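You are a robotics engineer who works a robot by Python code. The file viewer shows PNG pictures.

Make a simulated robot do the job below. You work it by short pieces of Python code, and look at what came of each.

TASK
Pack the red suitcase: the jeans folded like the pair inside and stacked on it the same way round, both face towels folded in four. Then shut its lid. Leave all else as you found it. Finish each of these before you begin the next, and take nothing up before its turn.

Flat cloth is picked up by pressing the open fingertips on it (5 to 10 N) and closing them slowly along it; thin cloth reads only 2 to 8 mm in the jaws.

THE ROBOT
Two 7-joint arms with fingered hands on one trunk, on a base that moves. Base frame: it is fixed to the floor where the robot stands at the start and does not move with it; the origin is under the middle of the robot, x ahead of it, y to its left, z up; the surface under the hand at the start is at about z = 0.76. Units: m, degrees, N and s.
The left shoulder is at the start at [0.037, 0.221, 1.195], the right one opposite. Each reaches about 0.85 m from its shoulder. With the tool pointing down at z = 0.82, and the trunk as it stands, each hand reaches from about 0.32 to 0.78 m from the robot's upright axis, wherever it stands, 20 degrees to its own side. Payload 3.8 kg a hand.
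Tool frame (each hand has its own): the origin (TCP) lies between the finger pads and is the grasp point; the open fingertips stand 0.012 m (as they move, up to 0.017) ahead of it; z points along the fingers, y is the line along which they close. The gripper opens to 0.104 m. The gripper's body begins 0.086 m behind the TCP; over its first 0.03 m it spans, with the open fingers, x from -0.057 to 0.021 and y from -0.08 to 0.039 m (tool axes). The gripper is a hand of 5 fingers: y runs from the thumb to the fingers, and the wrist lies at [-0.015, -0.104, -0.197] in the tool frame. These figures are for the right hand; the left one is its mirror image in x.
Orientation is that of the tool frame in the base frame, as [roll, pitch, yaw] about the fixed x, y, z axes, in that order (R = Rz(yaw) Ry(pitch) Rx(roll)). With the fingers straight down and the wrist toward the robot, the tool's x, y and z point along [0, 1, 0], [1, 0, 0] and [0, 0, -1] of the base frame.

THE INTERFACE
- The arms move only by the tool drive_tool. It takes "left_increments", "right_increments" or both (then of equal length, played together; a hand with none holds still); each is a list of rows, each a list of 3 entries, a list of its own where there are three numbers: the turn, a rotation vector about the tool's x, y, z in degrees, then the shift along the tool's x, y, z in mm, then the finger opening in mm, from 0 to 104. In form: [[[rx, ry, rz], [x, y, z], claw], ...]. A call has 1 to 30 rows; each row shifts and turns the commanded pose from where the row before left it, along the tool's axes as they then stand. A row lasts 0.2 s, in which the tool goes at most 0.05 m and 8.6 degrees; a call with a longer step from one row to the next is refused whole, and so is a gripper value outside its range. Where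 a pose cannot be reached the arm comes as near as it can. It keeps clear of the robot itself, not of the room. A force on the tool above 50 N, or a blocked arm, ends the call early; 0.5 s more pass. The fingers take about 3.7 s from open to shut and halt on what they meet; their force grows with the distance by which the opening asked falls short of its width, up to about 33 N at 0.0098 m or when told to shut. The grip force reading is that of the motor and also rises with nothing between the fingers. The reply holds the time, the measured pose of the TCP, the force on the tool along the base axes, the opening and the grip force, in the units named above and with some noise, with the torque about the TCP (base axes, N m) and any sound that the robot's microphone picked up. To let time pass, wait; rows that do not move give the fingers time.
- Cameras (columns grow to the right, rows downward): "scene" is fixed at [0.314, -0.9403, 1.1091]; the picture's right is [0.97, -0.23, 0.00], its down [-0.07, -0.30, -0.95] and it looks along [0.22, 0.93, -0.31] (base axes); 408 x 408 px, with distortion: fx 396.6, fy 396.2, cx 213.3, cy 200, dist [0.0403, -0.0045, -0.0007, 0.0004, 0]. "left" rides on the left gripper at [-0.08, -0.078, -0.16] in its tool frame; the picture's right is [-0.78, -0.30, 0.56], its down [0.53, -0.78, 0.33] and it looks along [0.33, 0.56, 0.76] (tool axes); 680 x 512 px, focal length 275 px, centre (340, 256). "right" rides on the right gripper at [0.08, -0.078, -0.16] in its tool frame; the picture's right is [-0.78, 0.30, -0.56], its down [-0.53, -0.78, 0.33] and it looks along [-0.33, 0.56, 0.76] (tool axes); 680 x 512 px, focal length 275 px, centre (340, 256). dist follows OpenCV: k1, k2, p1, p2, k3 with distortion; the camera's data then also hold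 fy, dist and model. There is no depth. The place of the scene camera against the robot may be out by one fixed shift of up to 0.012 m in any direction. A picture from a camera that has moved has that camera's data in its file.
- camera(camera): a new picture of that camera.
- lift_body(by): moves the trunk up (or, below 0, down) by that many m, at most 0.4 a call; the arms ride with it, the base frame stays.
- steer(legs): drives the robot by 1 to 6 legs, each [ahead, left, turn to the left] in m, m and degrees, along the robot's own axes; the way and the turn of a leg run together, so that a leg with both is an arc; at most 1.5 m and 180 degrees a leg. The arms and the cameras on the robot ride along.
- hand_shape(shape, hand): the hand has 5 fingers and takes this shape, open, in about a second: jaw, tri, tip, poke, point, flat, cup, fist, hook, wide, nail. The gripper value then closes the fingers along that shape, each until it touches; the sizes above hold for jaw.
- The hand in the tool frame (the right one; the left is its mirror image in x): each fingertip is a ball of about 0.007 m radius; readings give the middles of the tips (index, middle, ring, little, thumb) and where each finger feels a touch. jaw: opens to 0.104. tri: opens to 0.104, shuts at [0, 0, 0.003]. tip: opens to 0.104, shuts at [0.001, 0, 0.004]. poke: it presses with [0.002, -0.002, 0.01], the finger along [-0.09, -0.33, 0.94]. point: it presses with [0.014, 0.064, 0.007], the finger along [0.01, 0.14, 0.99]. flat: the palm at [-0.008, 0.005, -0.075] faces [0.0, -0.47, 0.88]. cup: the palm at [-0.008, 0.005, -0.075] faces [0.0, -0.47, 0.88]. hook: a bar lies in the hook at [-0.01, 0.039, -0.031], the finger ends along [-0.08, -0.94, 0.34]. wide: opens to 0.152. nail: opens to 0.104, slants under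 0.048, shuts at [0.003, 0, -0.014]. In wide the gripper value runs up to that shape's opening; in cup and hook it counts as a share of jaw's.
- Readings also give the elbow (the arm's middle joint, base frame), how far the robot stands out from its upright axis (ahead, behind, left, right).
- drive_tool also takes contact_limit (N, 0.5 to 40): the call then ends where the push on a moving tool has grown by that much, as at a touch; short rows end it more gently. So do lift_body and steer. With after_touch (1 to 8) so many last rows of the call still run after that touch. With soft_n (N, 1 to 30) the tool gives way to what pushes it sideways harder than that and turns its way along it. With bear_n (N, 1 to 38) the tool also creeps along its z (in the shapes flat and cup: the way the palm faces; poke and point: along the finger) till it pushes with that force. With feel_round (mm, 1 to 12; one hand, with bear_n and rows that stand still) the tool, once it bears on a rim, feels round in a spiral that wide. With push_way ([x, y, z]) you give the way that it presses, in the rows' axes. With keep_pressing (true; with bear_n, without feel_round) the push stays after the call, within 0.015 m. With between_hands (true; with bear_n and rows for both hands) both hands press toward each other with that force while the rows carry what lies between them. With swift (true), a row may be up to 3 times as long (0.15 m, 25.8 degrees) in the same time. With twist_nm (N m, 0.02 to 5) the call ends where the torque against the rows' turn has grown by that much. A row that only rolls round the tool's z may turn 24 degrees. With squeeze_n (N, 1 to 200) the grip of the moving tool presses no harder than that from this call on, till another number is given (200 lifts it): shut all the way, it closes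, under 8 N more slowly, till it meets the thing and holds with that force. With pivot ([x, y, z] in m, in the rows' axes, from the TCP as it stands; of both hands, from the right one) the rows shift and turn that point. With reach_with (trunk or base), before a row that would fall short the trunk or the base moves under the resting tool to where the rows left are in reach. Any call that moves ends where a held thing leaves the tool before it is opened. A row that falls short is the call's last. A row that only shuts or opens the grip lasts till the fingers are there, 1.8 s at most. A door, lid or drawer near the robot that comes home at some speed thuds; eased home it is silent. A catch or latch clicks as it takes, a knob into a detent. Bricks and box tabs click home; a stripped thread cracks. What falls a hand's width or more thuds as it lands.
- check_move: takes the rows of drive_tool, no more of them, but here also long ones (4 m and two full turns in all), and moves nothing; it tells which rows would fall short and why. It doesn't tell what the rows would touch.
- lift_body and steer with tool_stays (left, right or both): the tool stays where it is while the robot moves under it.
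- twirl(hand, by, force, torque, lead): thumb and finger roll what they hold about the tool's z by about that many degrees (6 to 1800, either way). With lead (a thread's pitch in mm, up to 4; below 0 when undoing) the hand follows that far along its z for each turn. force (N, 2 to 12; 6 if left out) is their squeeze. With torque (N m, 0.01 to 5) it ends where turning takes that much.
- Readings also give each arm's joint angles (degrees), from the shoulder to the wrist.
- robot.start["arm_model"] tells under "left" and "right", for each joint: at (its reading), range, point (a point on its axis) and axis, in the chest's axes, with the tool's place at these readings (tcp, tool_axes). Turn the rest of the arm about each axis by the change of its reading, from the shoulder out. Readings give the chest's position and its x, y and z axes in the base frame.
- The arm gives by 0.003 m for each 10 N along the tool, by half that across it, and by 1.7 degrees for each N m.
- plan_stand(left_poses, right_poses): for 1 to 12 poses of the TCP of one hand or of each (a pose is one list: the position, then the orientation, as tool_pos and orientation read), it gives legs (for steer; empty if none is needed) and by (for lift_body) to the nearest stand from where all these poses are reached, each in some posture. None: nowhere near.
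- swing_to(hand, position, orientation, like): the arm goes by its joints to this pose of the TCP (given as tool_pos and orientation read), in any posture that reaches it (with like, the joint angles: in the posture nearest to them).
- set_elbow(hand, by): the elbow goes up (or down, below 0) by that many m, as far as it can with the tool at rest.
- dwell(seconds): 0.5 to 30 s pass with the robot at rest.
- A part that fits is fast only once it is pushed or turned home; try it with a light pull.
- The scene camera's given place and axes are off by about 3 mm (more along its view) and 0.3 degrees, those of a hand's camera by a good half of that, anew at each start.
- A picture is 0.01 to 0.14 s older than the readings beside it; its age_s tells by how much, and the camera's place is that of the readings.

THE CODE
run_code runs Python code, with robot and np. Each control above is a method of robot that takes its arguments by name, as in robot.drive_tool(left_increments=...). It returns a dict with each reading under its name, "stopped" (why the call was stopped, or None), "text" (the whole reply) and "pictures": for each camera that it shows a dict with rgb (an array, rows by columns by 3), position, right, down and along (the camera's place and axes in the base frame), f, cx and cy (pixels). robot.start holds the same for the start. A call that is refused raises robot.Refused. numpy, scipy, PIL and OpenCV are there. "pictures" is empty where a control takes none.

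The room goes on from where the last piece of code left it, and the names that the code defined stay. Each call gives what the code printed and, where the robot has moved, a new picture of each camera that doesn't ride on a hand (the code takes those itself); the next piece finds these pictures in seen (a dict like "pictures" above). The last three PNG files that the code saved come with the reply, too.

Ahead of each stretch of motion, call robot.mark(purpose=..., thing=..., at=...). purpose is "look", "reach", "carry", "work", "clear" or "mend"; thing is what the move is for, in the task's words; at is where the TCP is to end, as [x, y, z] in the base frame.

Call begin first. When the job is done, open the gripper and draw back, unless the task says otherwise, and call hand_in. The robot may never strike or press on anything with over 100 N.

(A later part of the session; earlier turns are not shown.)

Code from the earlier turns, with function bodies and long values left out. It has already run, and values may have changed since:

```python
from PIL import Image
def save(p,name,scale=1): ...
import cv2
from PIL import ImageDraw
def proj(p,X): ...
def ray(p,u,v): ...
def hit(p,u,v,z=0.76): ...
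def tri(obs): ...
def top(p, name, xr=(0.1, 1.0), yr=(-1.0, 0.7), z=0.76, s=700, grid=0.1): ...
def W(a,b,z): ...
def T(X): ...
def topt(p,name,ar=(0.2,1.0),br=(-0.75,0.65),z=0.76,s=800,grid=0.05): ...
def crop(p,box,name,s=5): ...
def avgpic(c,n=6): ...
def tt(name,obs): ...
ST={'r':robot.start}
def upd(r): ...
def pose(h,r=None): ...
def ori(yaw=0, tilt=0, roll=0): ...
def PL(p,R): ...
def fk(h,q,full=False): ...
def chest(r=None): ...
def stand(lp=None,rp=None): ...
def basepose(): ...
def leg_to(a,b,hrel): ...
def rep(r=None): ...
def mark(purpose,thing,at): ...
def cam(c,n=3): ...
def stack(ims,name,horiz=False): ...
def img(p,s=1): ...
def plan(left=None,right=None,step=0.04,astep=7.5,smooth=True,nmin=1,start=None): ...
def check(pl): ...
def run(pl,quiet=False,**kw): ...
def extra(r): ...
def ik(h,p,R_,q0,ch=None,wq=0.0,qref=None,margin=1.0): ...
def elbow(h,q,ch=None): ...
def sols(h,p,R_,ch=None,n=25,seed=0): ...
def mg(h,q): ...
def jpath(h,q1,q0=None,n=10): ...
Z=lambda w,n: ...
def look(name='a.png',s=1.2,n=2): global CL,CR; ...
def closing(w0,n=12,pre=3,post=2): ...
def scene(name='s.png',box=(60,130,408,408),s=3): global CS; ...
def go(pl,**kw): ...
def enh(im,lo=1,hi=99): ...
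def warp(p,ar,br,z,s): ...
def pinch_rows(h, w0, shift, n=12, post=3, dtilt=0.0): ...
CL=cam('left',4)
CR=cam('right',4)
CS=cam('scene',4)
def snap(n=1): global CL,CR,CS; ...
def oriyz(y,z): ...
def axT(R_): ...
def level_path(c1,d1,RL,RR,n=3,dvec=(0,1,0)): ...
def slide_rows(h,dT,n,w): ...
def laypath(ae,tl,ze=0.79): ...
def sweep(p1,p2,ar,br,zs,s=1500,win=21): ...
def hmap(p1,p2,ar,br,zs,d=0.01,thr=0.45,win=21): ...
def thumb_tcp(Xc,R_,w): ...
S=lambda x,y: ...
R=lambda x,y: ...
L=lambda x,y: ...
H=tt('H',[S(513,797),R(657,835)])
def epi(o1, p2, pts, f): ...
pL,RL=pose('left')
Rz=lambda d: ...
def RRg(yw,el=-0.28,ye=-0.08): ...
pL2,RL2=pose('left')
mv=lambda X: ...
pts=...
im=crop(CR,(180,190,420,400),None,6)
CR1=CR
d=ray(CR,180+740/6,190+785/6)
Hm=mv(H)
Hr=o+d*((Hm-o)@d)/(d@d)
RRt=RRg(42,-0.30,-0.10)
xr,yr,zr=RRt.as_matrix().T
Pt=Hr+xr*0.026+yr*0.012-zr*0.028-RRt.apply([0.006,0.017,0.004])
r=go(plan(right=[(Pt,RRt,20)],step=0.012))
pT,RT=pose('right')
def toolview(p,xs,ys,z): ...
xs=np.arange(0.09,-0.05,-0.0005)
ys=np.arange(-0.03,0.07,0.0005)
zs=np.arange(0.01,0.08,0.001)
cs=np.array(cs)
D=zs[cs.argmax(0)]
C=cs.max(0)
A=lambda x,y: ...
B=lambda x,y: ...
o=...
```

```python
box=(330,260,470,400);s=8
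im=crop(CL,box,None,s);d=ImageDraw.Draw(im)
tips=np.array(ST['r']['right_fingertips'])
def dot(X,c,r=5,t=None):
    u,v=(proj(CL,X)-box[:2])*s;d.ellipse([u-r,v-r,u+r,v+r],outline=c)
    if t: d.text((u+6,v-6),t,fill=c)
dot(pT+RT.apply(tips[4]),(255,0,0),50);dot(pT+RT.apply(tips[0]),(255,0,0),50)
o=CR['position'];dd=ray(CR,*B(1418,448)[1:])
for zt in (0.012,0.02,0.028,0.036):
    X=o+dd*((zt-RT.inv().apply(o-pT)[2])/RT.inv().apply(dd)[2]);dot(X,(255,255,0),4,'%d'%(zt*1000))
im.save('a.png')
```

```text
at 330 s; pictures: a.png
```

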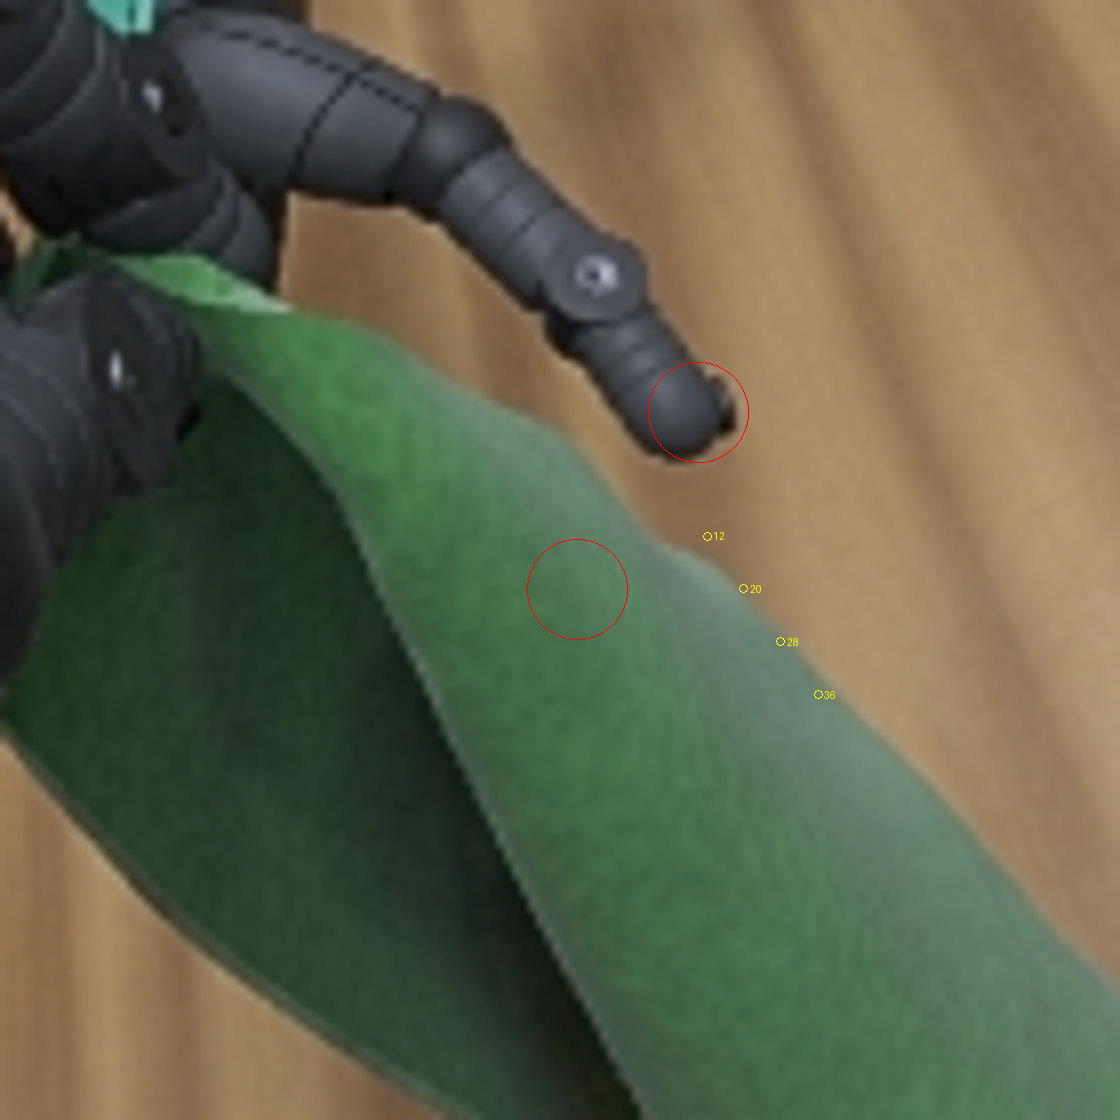

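```python
def tmove(h,d,R_=None):
    p,R0=pose(h);return p+R0.apply(d)
Pt=tmove('right',[0,0.001,0.021]);mark('reach','green face towel',Pt)
r=go(plan(right=[(Pt,RRt,20)],step=0.005))
assert r is not None
CLo=CL;snap(2)
stack([crop(CR,(230,230,400,400),None,5),crop(CL,(330,260,500,430),None,5)],'b.png',True)
Image.blend(crop(CLo,(330,260,530,500),None,4),crop(CL,(330,260,530,500),None,4),0.5).save('a.png')
```

```text
t 332.2 stopped None base (array([ 0.038, -0.061]), np.float64(0.3)) chest [ 0.044 -0.063  1.169] pitch 7.0
  left [ 0.5657 -0.019   1.13  ] [161.6, 10.2, -22.4] F [-0.  -0.2 -0.5] w 0.0 gf 32.8 q [-66.9, 143.0, 84.4, 73.7, 150.3, -69.0, -52.5] elb [0.32 0.31 1.23]
  right [ 0.5437 -0.0843  0.9632] [-162.9, -71.7, 89.7] F [0.6 2.  1. ] w 0.021 gf 0.1 q [53.8, 32.3, -44.6, 75.0, 120.3, -70.0, 6.6] elb [ 0.29 -0.42  1.  ]
   > right joints allow a turn about the tool's z of: [110.0, -60.0]
   > stops so far: 1
at 333 s; pictures: scene, b.png, a.png
```

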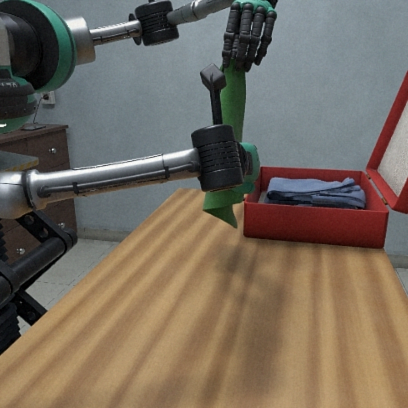

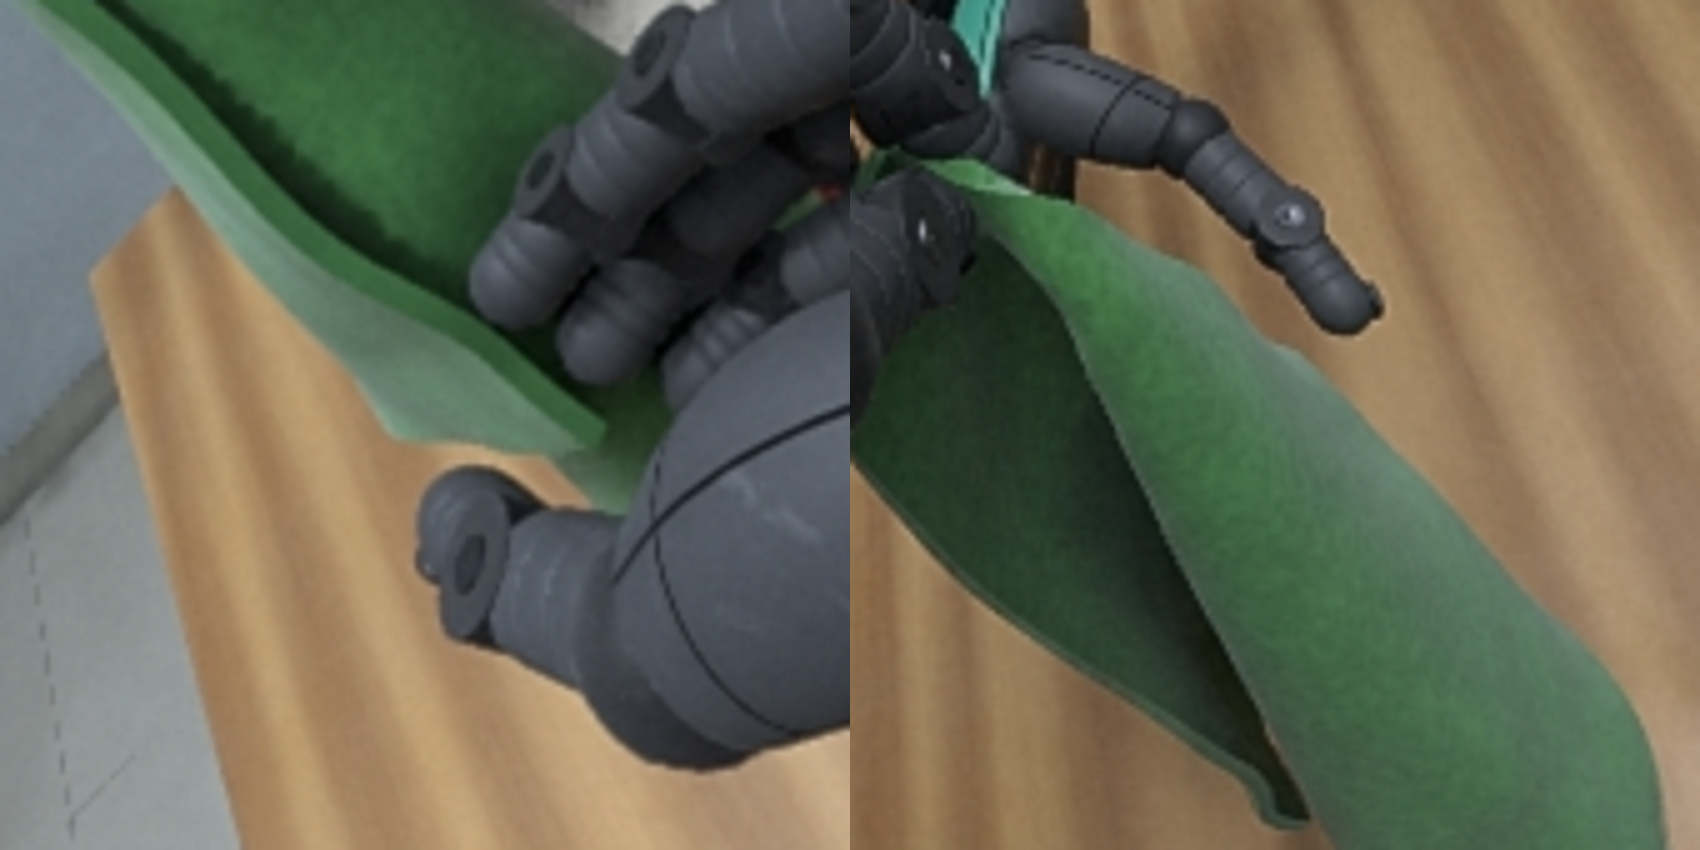

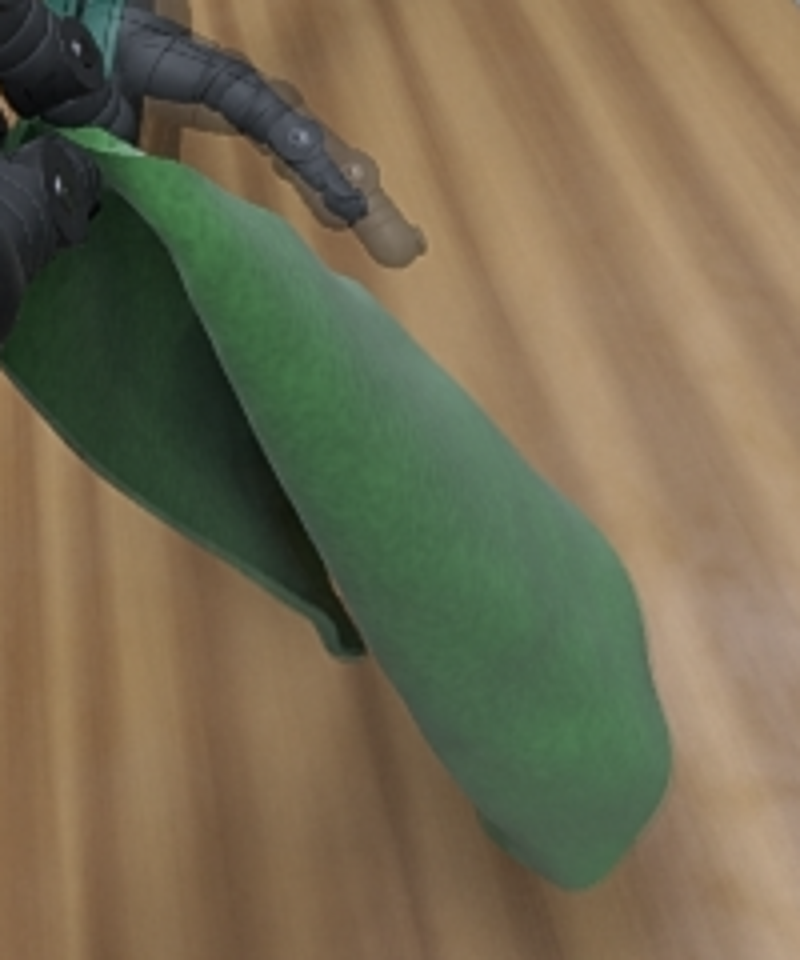

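```python
pT,RT=pose('right')
C3=lambda x,y:(CR,230+x/5,230+y/5)
for n,o in [('H inner',[A(462,432),C3(606,427)]),('H outer',[A(446,455),C3(590,452)])]:
    X,e=tri(o);print(n,np.round(RT.inv().apply(X-pT),4),np.round(T(X),4),e)
o=CR['position'];dd=ray(CR,*C3(606,427)[1:])
for zt in (0.0,0.005,0.01):
    X=o+dd*((zt-RT.inv().apply(o-pT)[2])/RT.inv().apply(dd)[2]);print(np.round(RT.inv().apply(X-pT),4))
for t in ST['r']['right_fingertips']: print(t,np.round((proj(CR,pT+RT.apply(t))-230)*5))
```

```text
H inner [-0.0204  0.0054  0.0085] [ 0.545  -0.0807  0.9408] [array([-0.,  0.]), array([ 0., -0.])]
H outer [-0.0179 -0.0014  0.0065] [ 0.5408 -0.0858  0.9444] [array([ 0.3, -1. ]), array([-0.4,  1.3])]
[-0.0154  0.0012  0.    ]
[-0.0184  0.0037  0.005 ]
[-0.0213  0.0062  0.01  ]
[0.006, 0.0163, 0.0034] [509. 271.]
[-0.0109, 0.0168, 0.0034] [598. 324.]
[-0.0266, 0.0182, -0.0001] [692. 361.]
[-0.0415, 0.019, -0.013] [822. 386.]
[-0.0004, -0.0186, 0.0032] [466. 512.]
at 333 s; pictures: none, as the robot has not moved
```

```python
P1=tmove('right',[-0.001,0.0,0.008]);P2=tmove('right',[-0.002,-0.008,0.021])
mark('reach','green face towel',P2)
r=go(plan(right=[(P1,RRt,20),(P2,RRt,20)],step=0.004))
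assert r is not None
snap(2)
stack([crop(CR,(230,230,400,400),None,5),crop(CL,(330,260,500,430),None,5)],'b.png',True)
Image.blend(crop(CLo,(330,260,530,500),None,4),crop(CL,(330,260,530,500),None,4),0.5).save('a.png')
```

```text
t 334.4 stopped None base (array([ 0.038, -0.061]), np.float64(0.3)) chest [ 0.044 -0.063  1.169] pitch 7.0
  left [ 0.5656 -0.0191  1.13  ] [161.6, 10.2, -22.4] F [-0.3 -0.3 -0.5] w 0.0 gf 32.9 q [-67.0, 143.0, 84.4, 73.7, 150.3, -69.0, -52.5] elb [0.32 0.31 1.23]
  right [ 0.5242 -0.075   0.9556] [-162.9, -71.7, 89.6] F [0.5 1.9 0.8] w 0.021 gf 0.1 q [50.5, 33.9, -44.6, 80.6, 119.5, -67.1, 8.0] elb [ 0.28 -0.43  1.  ]
   > right joints allow a turn about the tool's z of: [120.0, -70.0]
   > stops so far: 1
at 335 s; pictures: scene, b.png, a.png
```

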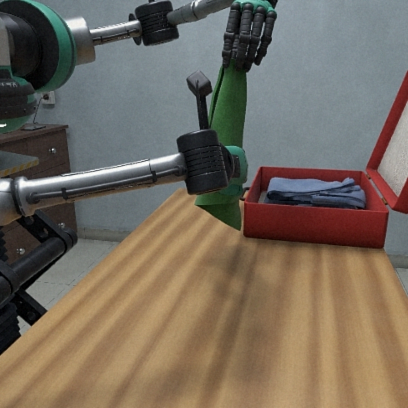

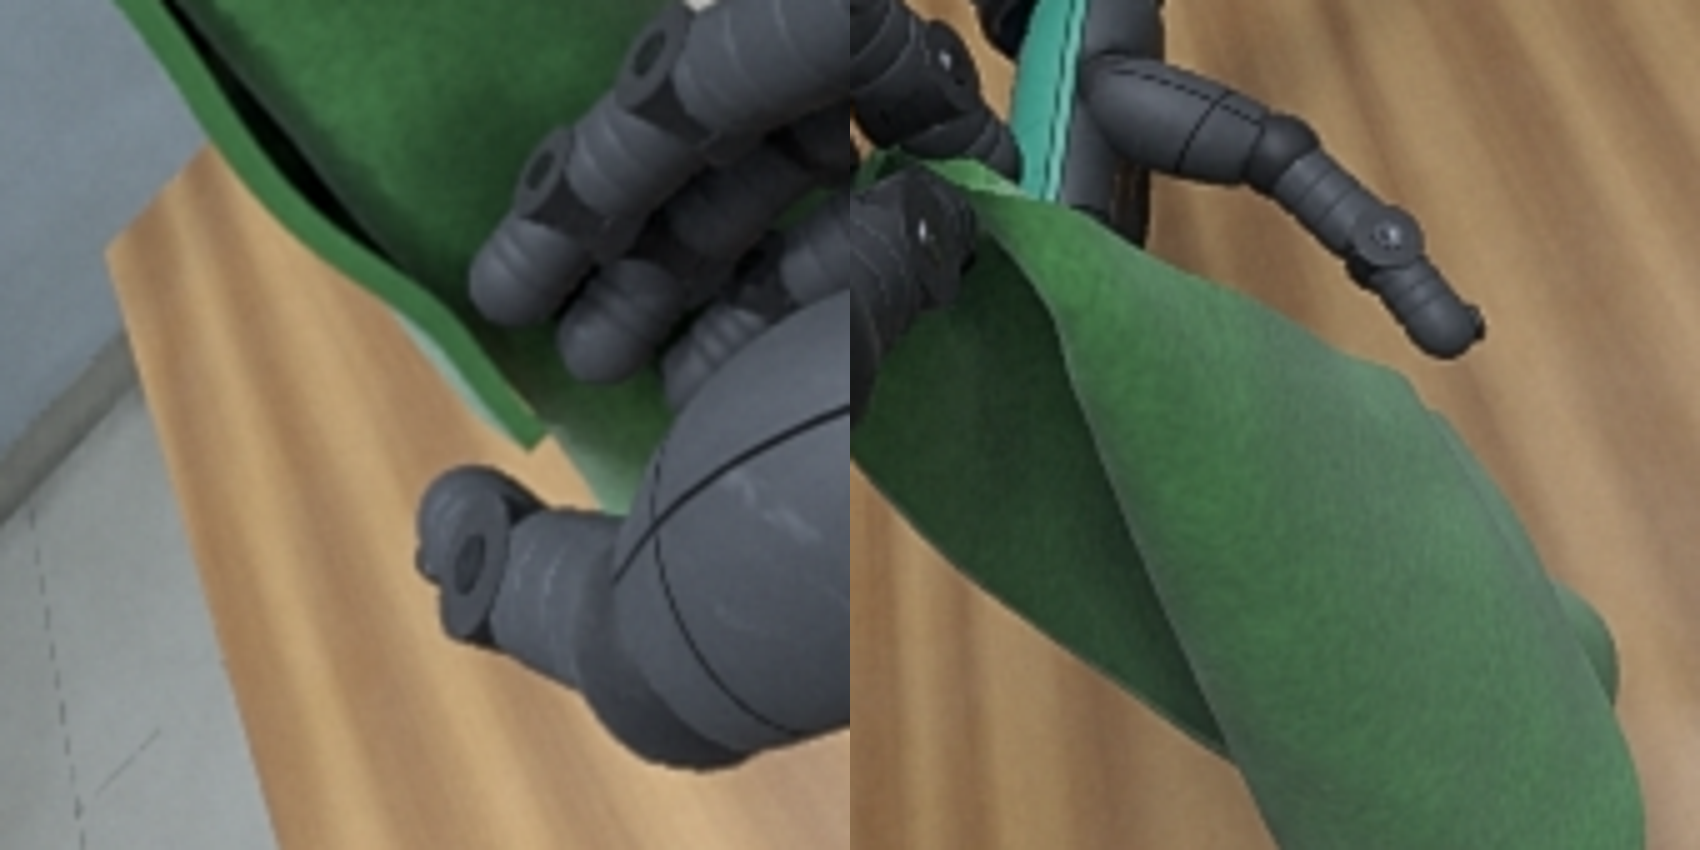

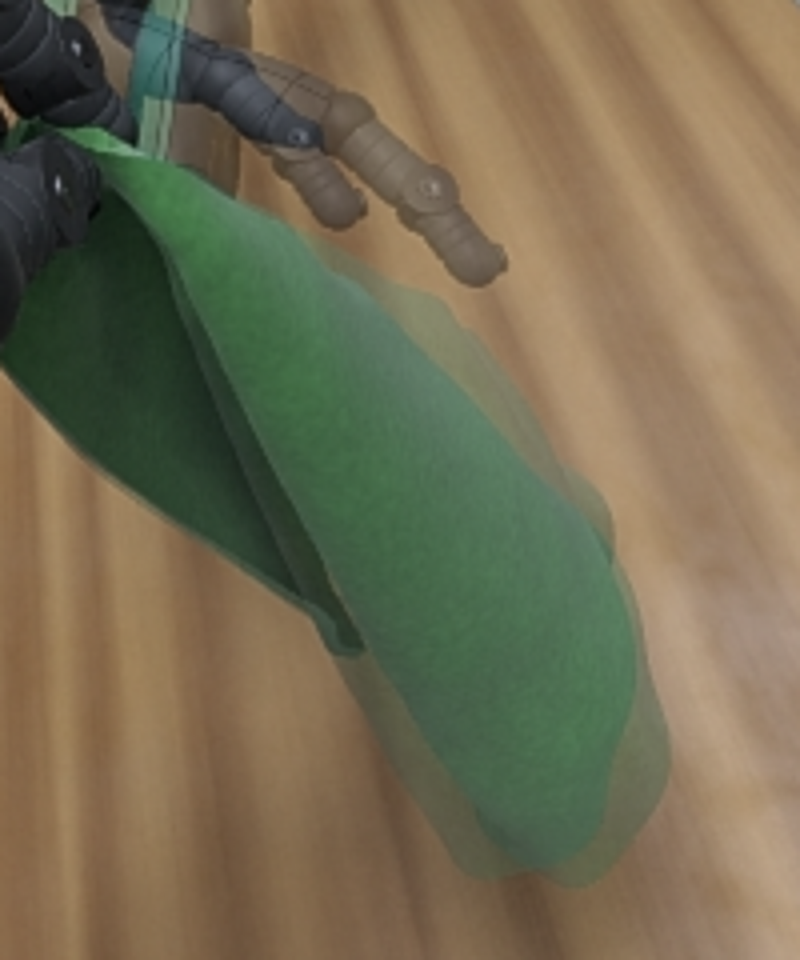

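```python
pL,RL=pose('left');pR,RR=pose('right')
pl=plan(left=[(W(0.566,-0.019,1.118),RL,0),(W(0.556,-0.021,1.078),RL,0),(W(0.515,-0.027,1.035),RL,0),(W(0.465,-0.033,1.007),RL,0)],
        right=[(pR-RR.apply([0,-0.005,0.045]),RR,24),(W(0.55,-0.15,0.955),RRg(30,-0.35),28),(W(0.505,-0.175,0.91),RRg(18,-0.42),30),(W(0.462,-0.18,0.875),RRg(8,-0.45),30)],step=0.012)
mark('mend','green face towel',W(0.465,-0.033,1.007))
r=go(pl)
assert r is not None
look(n=1); crop(cam('scene',1),(110,60,330,300),'s.png',4);
```

```text
t 339.6 stopped None base (array([ 0.038, -0.061]), np.float64(0.3)) chest [ 0.044 -0.062  1.169] pitch 7.0
  left [ 0.4649 -0.0326  1.0068] [161.6, 10.0, -22.4] F [-0.1 -0.4 -0.4] w 0.0 gf 33.1 q [-67.2, 129.1, 69.7, 106.4, 149.0, -45.1, -56.4] elb [0.28 0.37 1.21]
  right [ 0.4614 -0.1807  0.8755] [-172.0, -63.1, 64.4] F [-0.1  2.3  0.8] w 0.0307 gf 0.0 q [13.6, 70.5, -35.8, 117.6, 117.9, -18.9, 11.1] elb [ 0.12 -0.55  1.05]
   > left joints allow a turn about the tool's z of: [40.0, -50.0]
   > right joints allow a turn about the tool's z of: [0.0, -180.0]
   > stops so far: 1
at 340 s; pictures: scene, a.png, s.png
```

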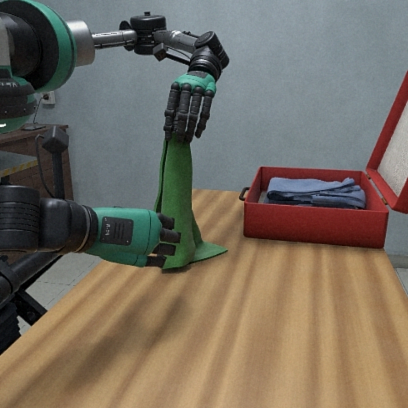

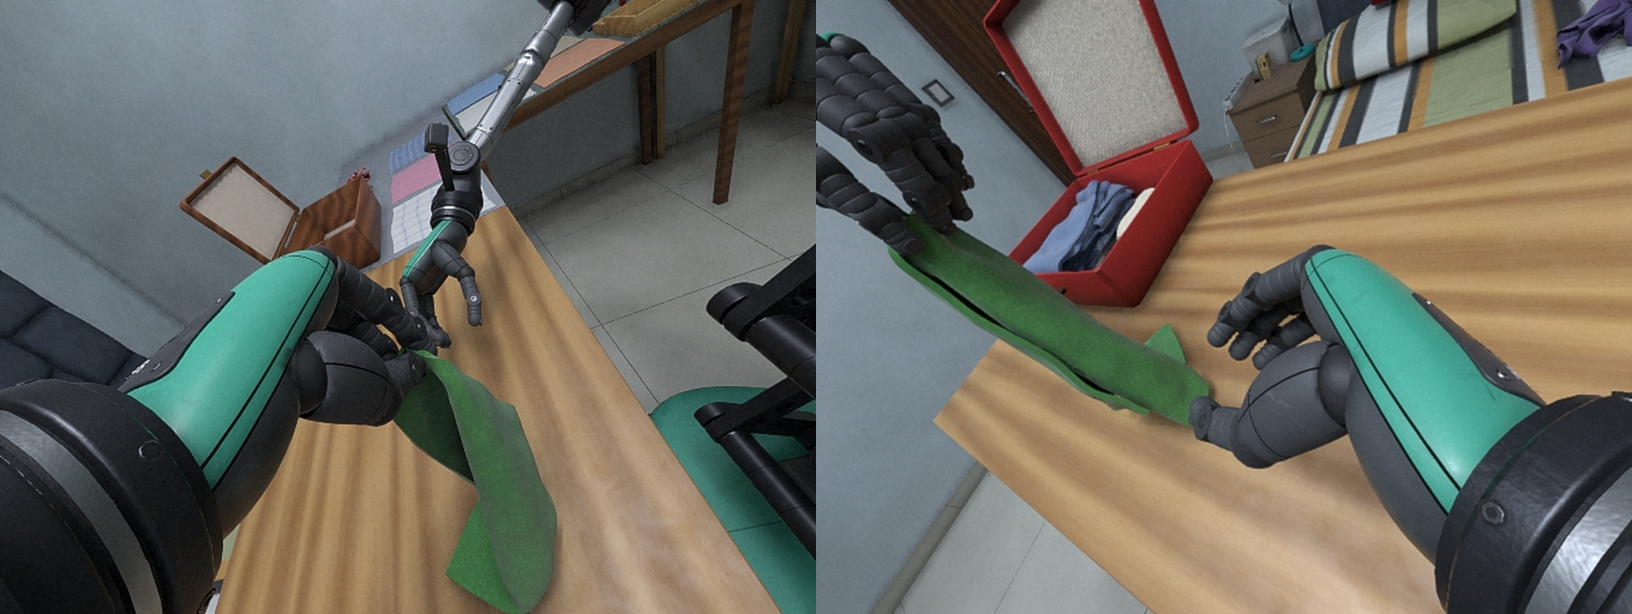

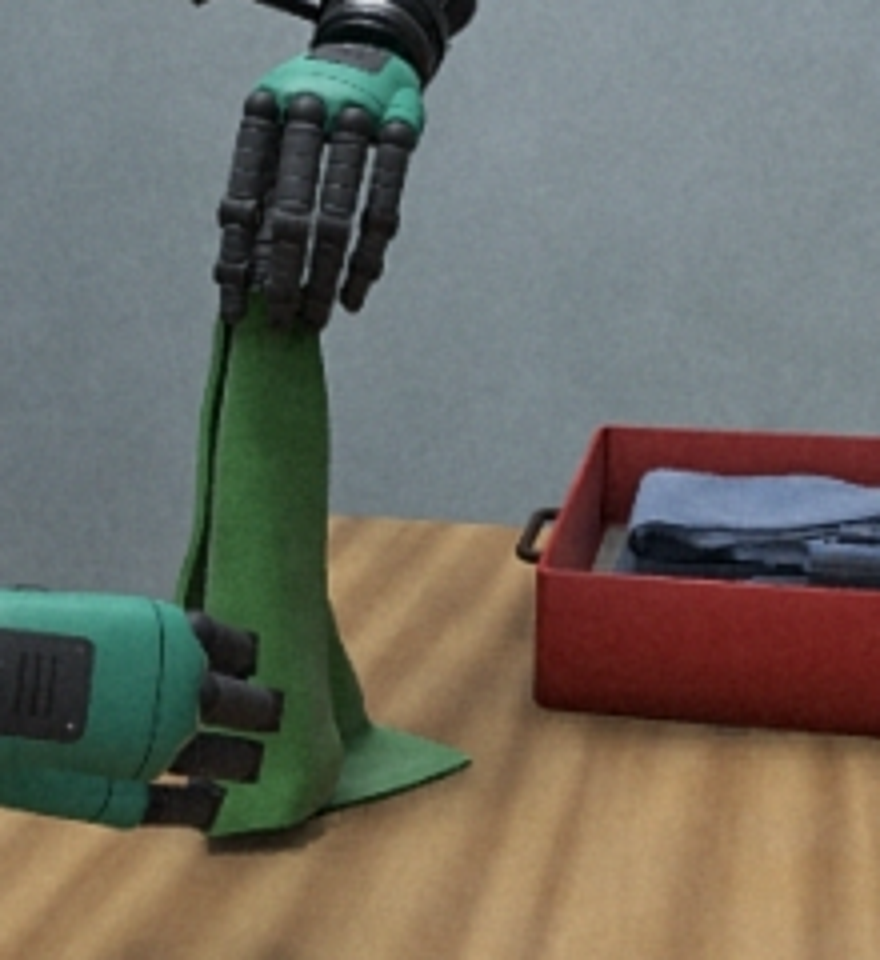

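```python
snap(3)
crop(CR,(130,230,360,400),'b.png',7)
crop(CS,(130,130,240,285),'s.png',7)
crop(CL,(300,260,500,512),'a.png',4);
```

```text
at 340 s; pictures: b.png, s.png, a.png
```

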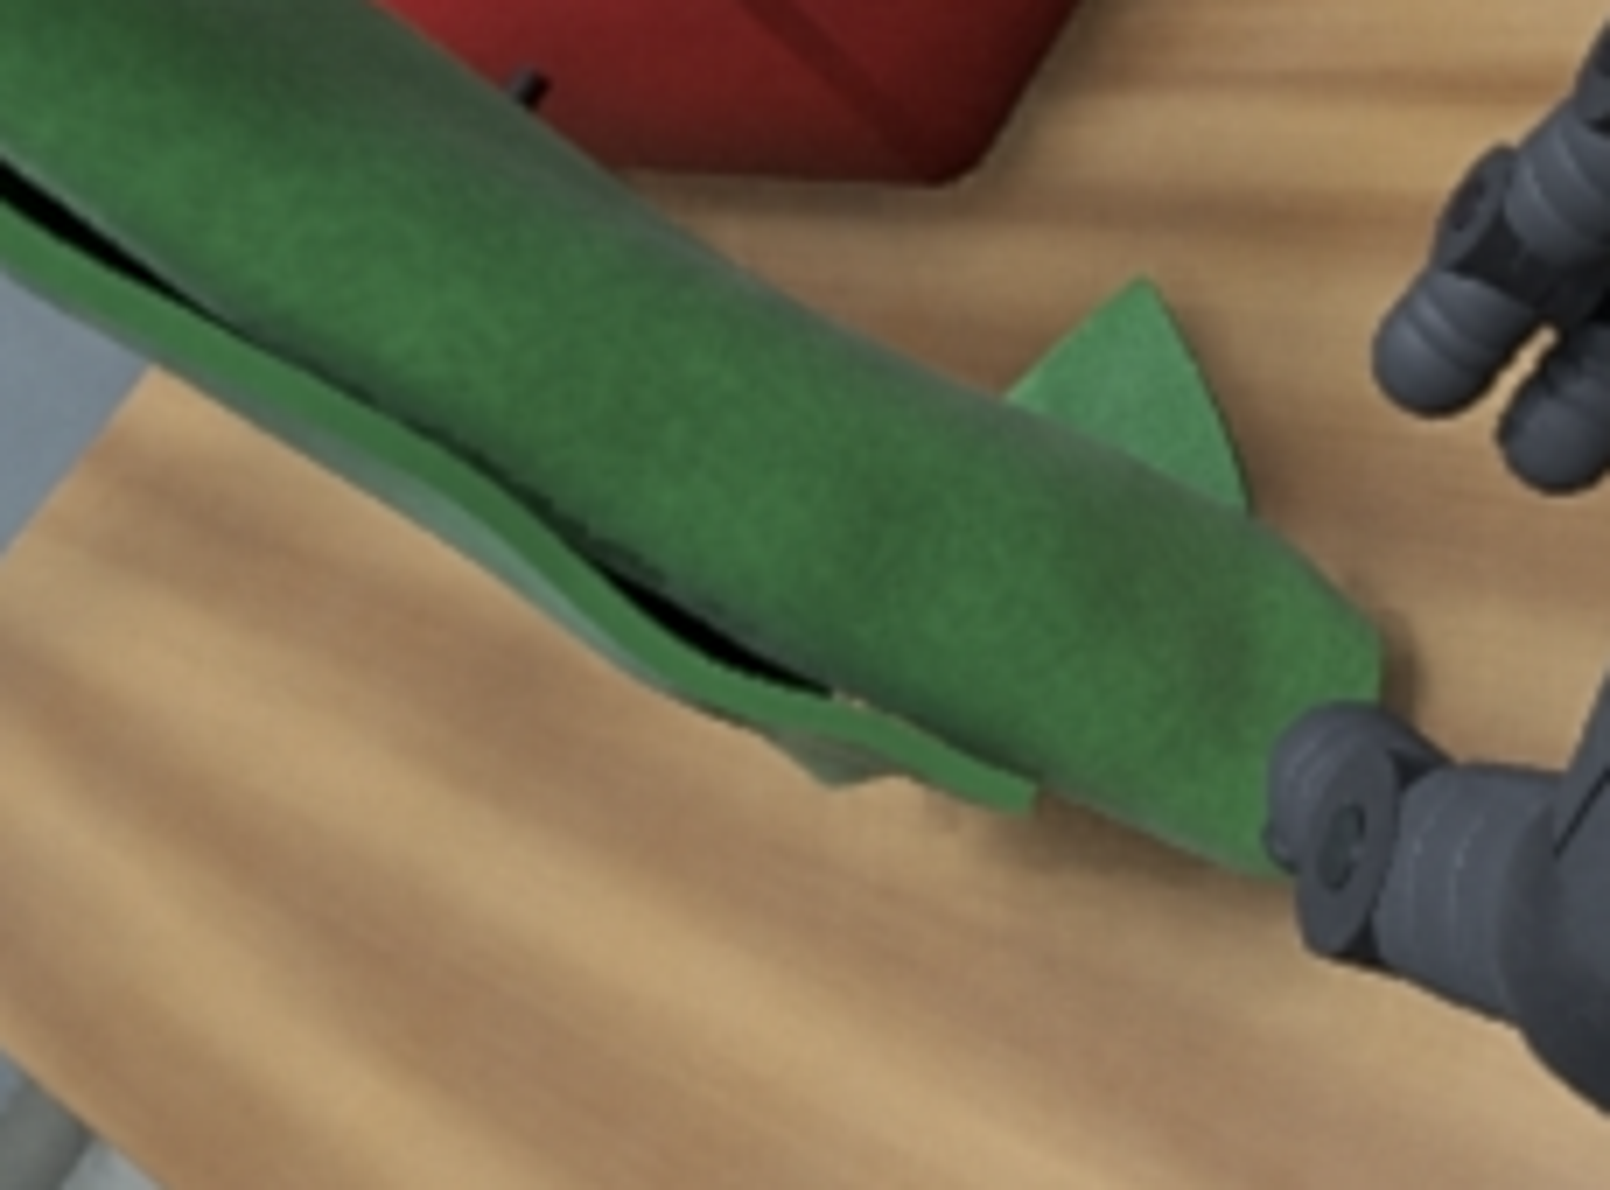

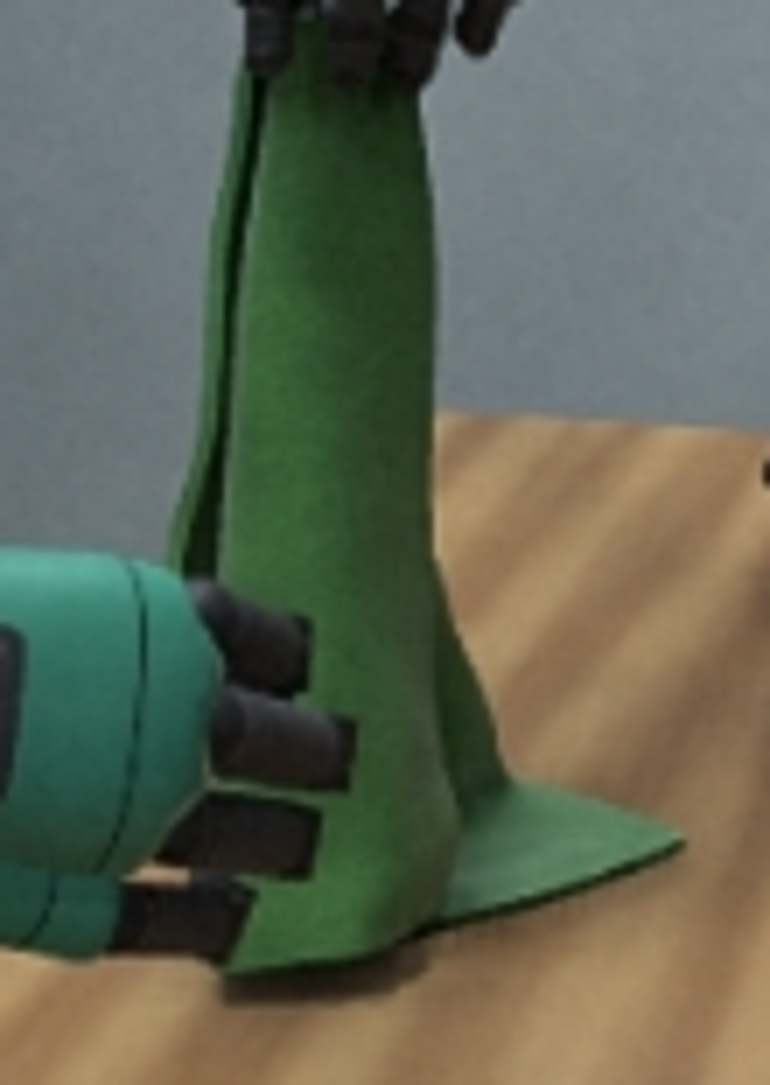

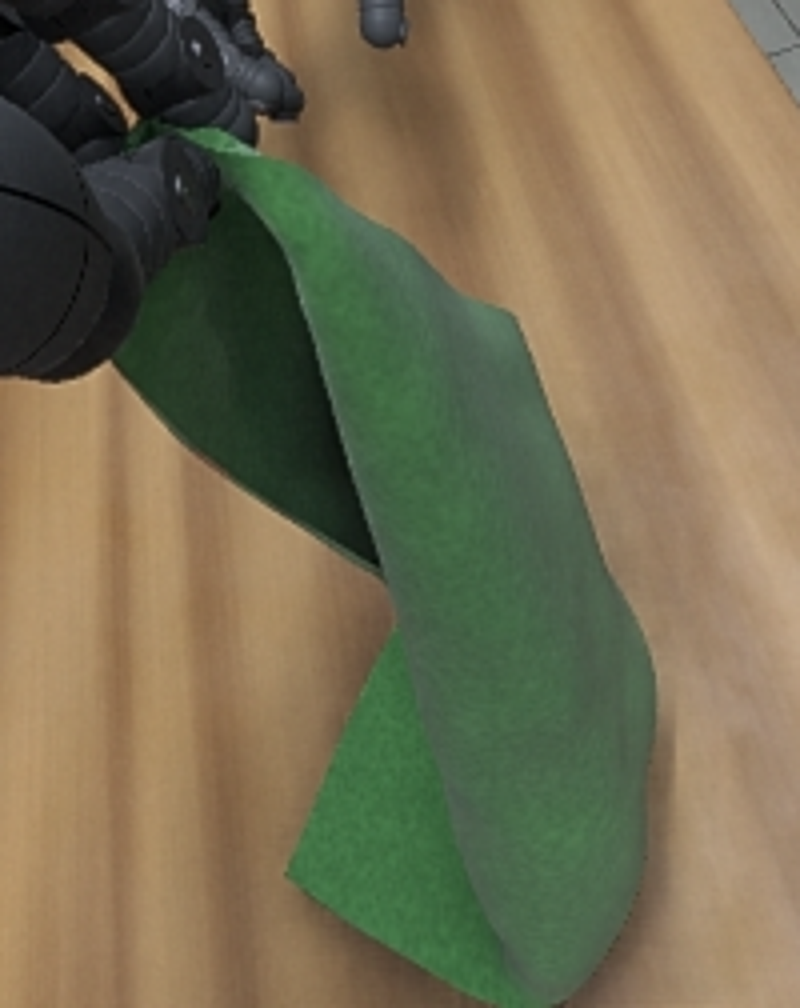

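```python
tt('H',[(CL,300+515/4,260+315/4),(CR,130+1035/7,230+798/7)])
pR,RR=pose('right')
pl=plan(left=[(W(0.455,-0.034,0.996),RL,0),(W(0.425,-0.037,0.988),RL,0)],right=[(W(0.448,-0.175,0.866),RRg(7,-0.46),30),(W(0.425,-0.165,0.855),RRg(5,-0.48),28)],step=0.006)
mark('mend','green face towel',W(0.425,-0.037,0.988))
r=go(pl)
assert r is not None
snap(2)
crop(CR,(130,230,360,420),'b.png',6)
crop(CS,(110,130,240,285),'s.png',6)
crop(CL,(300,200,500,512),'a.png',4);
```

```text
H [ 0.437 -0.095  0.824] [array([ 1.7, -0.4]), array([ 0.9, -2.3])]
t 342.0 stopped None base (array([ 0.038, -0.061]), np.float64(0.3)) chest [ 0.044 -0.063  1.169] pitch 7.0
  left [ 0.4262 -0.0371  0.9879] [161.6, 10.0, -22.4] F [ 0.3 -0.2 -0.6] w 0.0 gf 32.7 q [-62.6, 126.6, 62.2, 115.5, 149.9, -38.2, -57.5] elb [0.27 0.38 1.22]
  right [ 0.4251 -0.1651  0.8556] [-173.2, -61.0, 63.0] F [-0.1  1.7  0.8] w 0.0288 gf 0.1 q [15.8, 75.8, -47.4, 124.7, 103.9, -6.0, 23.3] elb [ 0.12 -0.56  1.08]
   > left joints allow a turn about the tool's z of: [60.0, -40.0]
   > right joints allow a turn about the tool's z of: [0.0, 0.0]
   > stops so far: 1
at 342 s; pictures: scene, b.png, s.png, a.png
```

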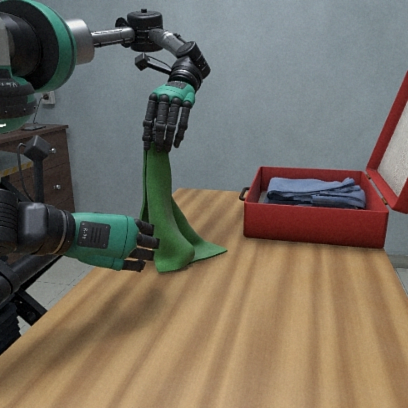

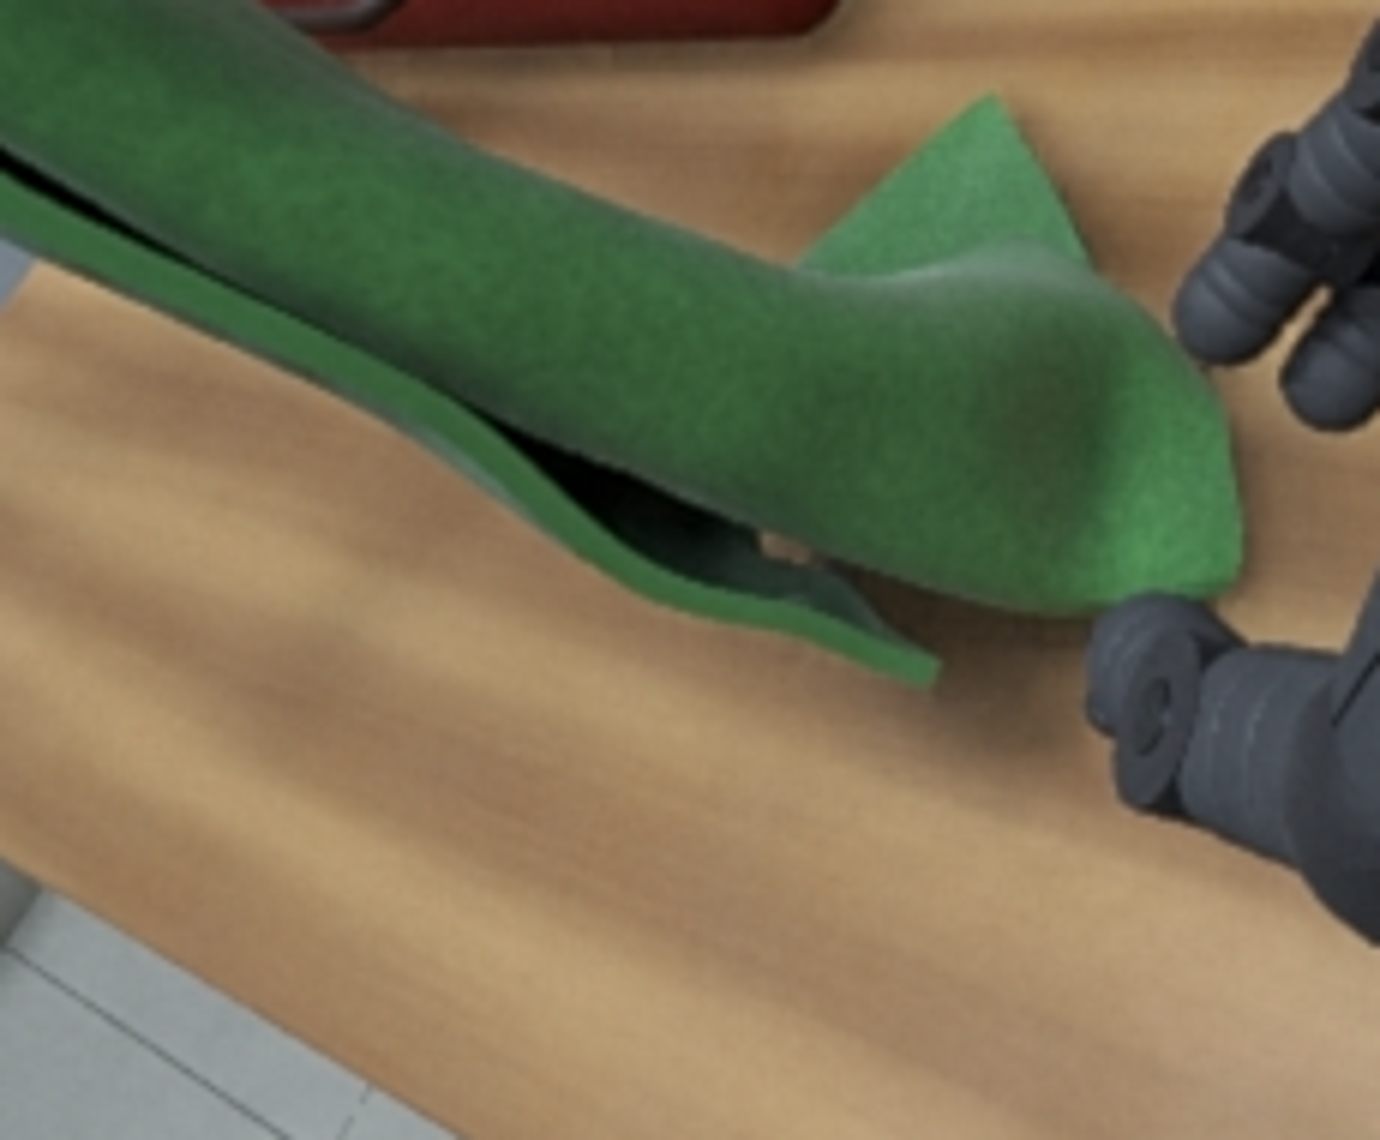

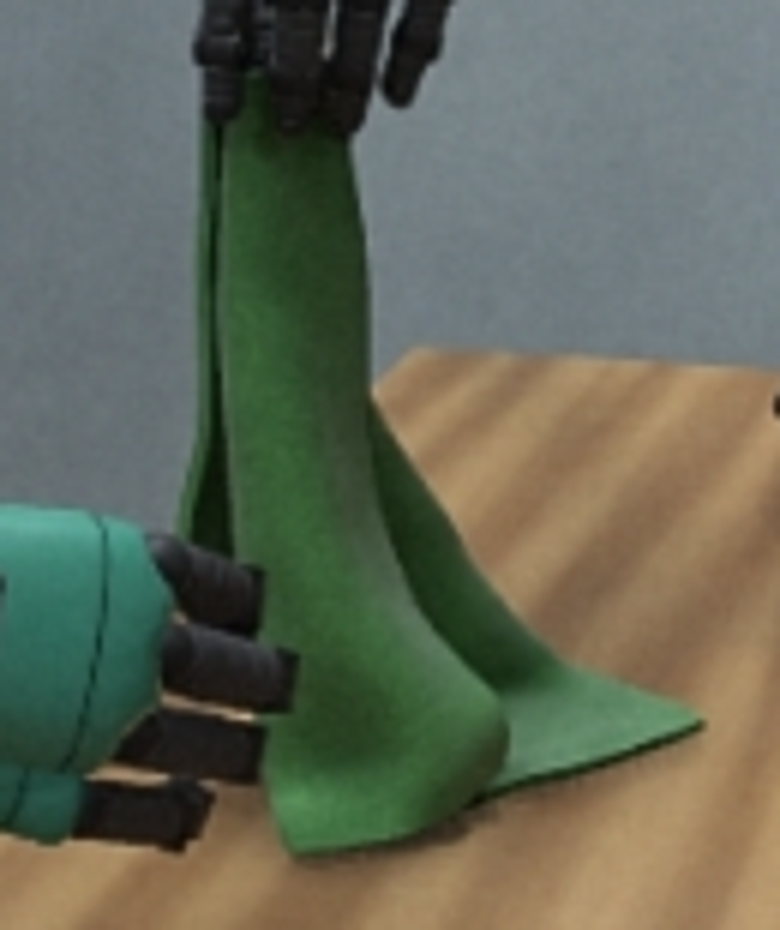

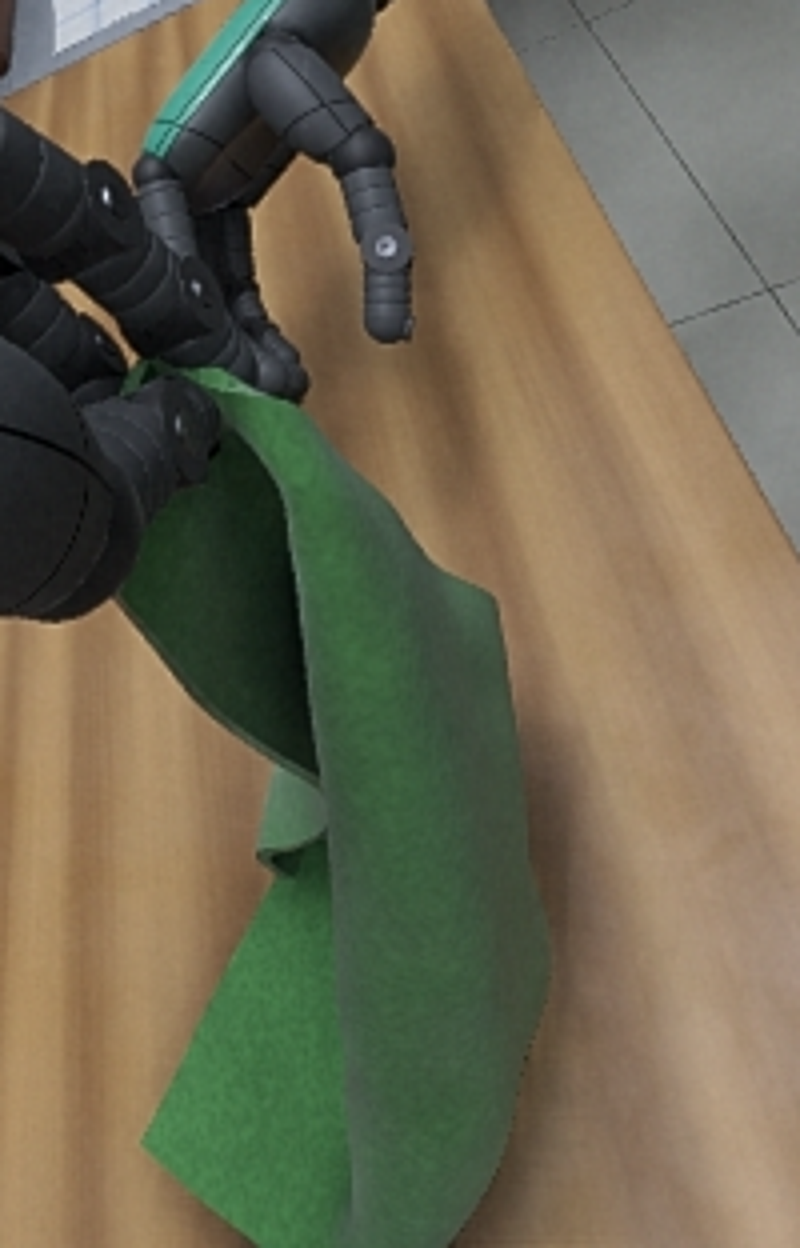

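```python
R=lambda x,y:(CR,130+x/6,230+y/6); L=lambda x,y:(CL,300+x/4,200+y/4); S=lambda x,y:(CS,110+x/6,130+y/6)
H=tt('H',[L(497,597),R(932,690)])
pT,RT=pose('right');tips=np.array(ST['r']['right_fingertips'])
print('thumb in left cam',(proj(CL,pT+RT.apply(tips[4]))-[300,200])*4,'seen (388,320)')
print('N',epi(L(445,570),CR,[(932,690),(790,635),(650,600),(560,545),(440,445)],R))
print('B',epi(L(520,750),CR,[(940,662),(830,565),(760,555)],R))
print('foot',np.round(T(hit(*R(1240,575),0.757)),3),np.round(T(hit(*S(295,853),0.758)),3))
print('nose sil',epi(S(240,560),CR,[(520,430),(700,505),(850,570),(1050,615)],R),epi(S(265,770),CR,[(520,430),(700,505),(850,570),(1050,615),(1200,600)],R))
print('H in tool',RT.inv().apply(H-pT))
for t in (0,0.03,0.06):
    print(np.round(T(hit(*R(1000,610),0.80-t/2)),3))
```

```text
H [ 0.407 -0.09   0.802] [array([ 2.8, -0.5]), array([ 1.3, -3.6])]
thumb in left cam [401.82398554 317.59017592] seen (388,320)
N (array([ 0.409, -0.06 ,  0.88 ]), np.float64(8.6))
B (array([ 0.417, -0.045,  0.805]), np.float64(0.1))
foot [ 0.445 -0.108  0.757] [ 0.451 -0.102  0.758]
nose sil (array([ 0.609, -0.551,  1.038]), np.float64(nan)) (array([ 0.613, -0.557,  1.022]), np.float64(nan))
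H in tool [-0.01104027 -0.01069821  0.09238941]
[ 0.418 -0.095  0.8  ]
[ 0.422 -0.083  0.785]
[ 0.426 -0.07   0.77 ]
at 342 s; pictures: none, as the robot has not moved
```

```python
H=tt('H',[L(497+14,597-2),R(936,677)])
Nd=W(0,0.29,0.957);Bd=W(0.17,0.945,-0.285);nd=np.cross(Bd,Nd);nd/=np.linalg.norm(nd);print(np.round(T(nd),2))
for s in (0.023,0.05): print(np.round((proj(CR,H+Nd*s)-[130,230])*6))
RG2=RRg(12,-0.30,0.0)
def tcp_for_index(X,R_,w): return X-R_.apply([0.006,w/2000+0.007,0.0035])
Pe=tcp_for_index(H+0.023*Nd-0.018*Bd+0.0115*nd,RG2,24);Pf=tcp_for_index(H+0.023*Nd+0.025*Bd+0.011*nd,RG2,24)
print(np.round(T(Pe),3),np.round(T(Pf),3))
mark('reach','green face towel',Pf)
r=go(plan(right=[(Pe,RG2,24)],step=0.012))
assert r is not None
snap(2)
pT,RT=pose('right');print('H in tool',np.round(RT.inv().apply(H-pT),4),np.round((proj(CR,H)-230)*5))
stack([crop(CR,(230,230,400,400),None,5),crop(CL,(330,240,500,410),None,5)],'b.png',True);
```

```text
H [ 0.406 -0.09   0.802] [array([ 0.3, -0. ]), array([ 0.1, -0.3])]
[ 0.99 -0.16  0.05]
[821. 613.]
[671. 533.]
[ 0.397 -0.111  0.825] [ 0.403 -0.071  0.813]
t 343.7 stopped None base (array([ 0.038, -0.061]), np.float64(0.3)) chest [ 0.044 -0.063  1.168] pitch 7.1
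  left [ 0.4262 -0.0371  0.988 ] [161.6, 10.0, -22.5] F [-0.1 -0.  -0.5] w 0.0 gf 33.3 q [-62.4, 126.6, 62.2, 115.5, 149.9, -38.2, -57.4] elb [0.27 0.38 1.22]
  right [ 0.3973 -0.1109  0.8236] [-179.7, -72.3, 76.8] F [-0.2  2.   0.8] w 0.0238 gf 0.0 q [-2.4, 52.1, -30.5, 114.4, 123.6, -23.4, -13.0] elb [ 0.08 -0.51  0.97]
   > right joints allow a turn about the tool's z of: [10.0, -170.0]
   > stops so far: 1
H in tool [-0.0151  0.0125  0.0244] [534. 390.]
at 344 s; pictures: scene, b.png
```

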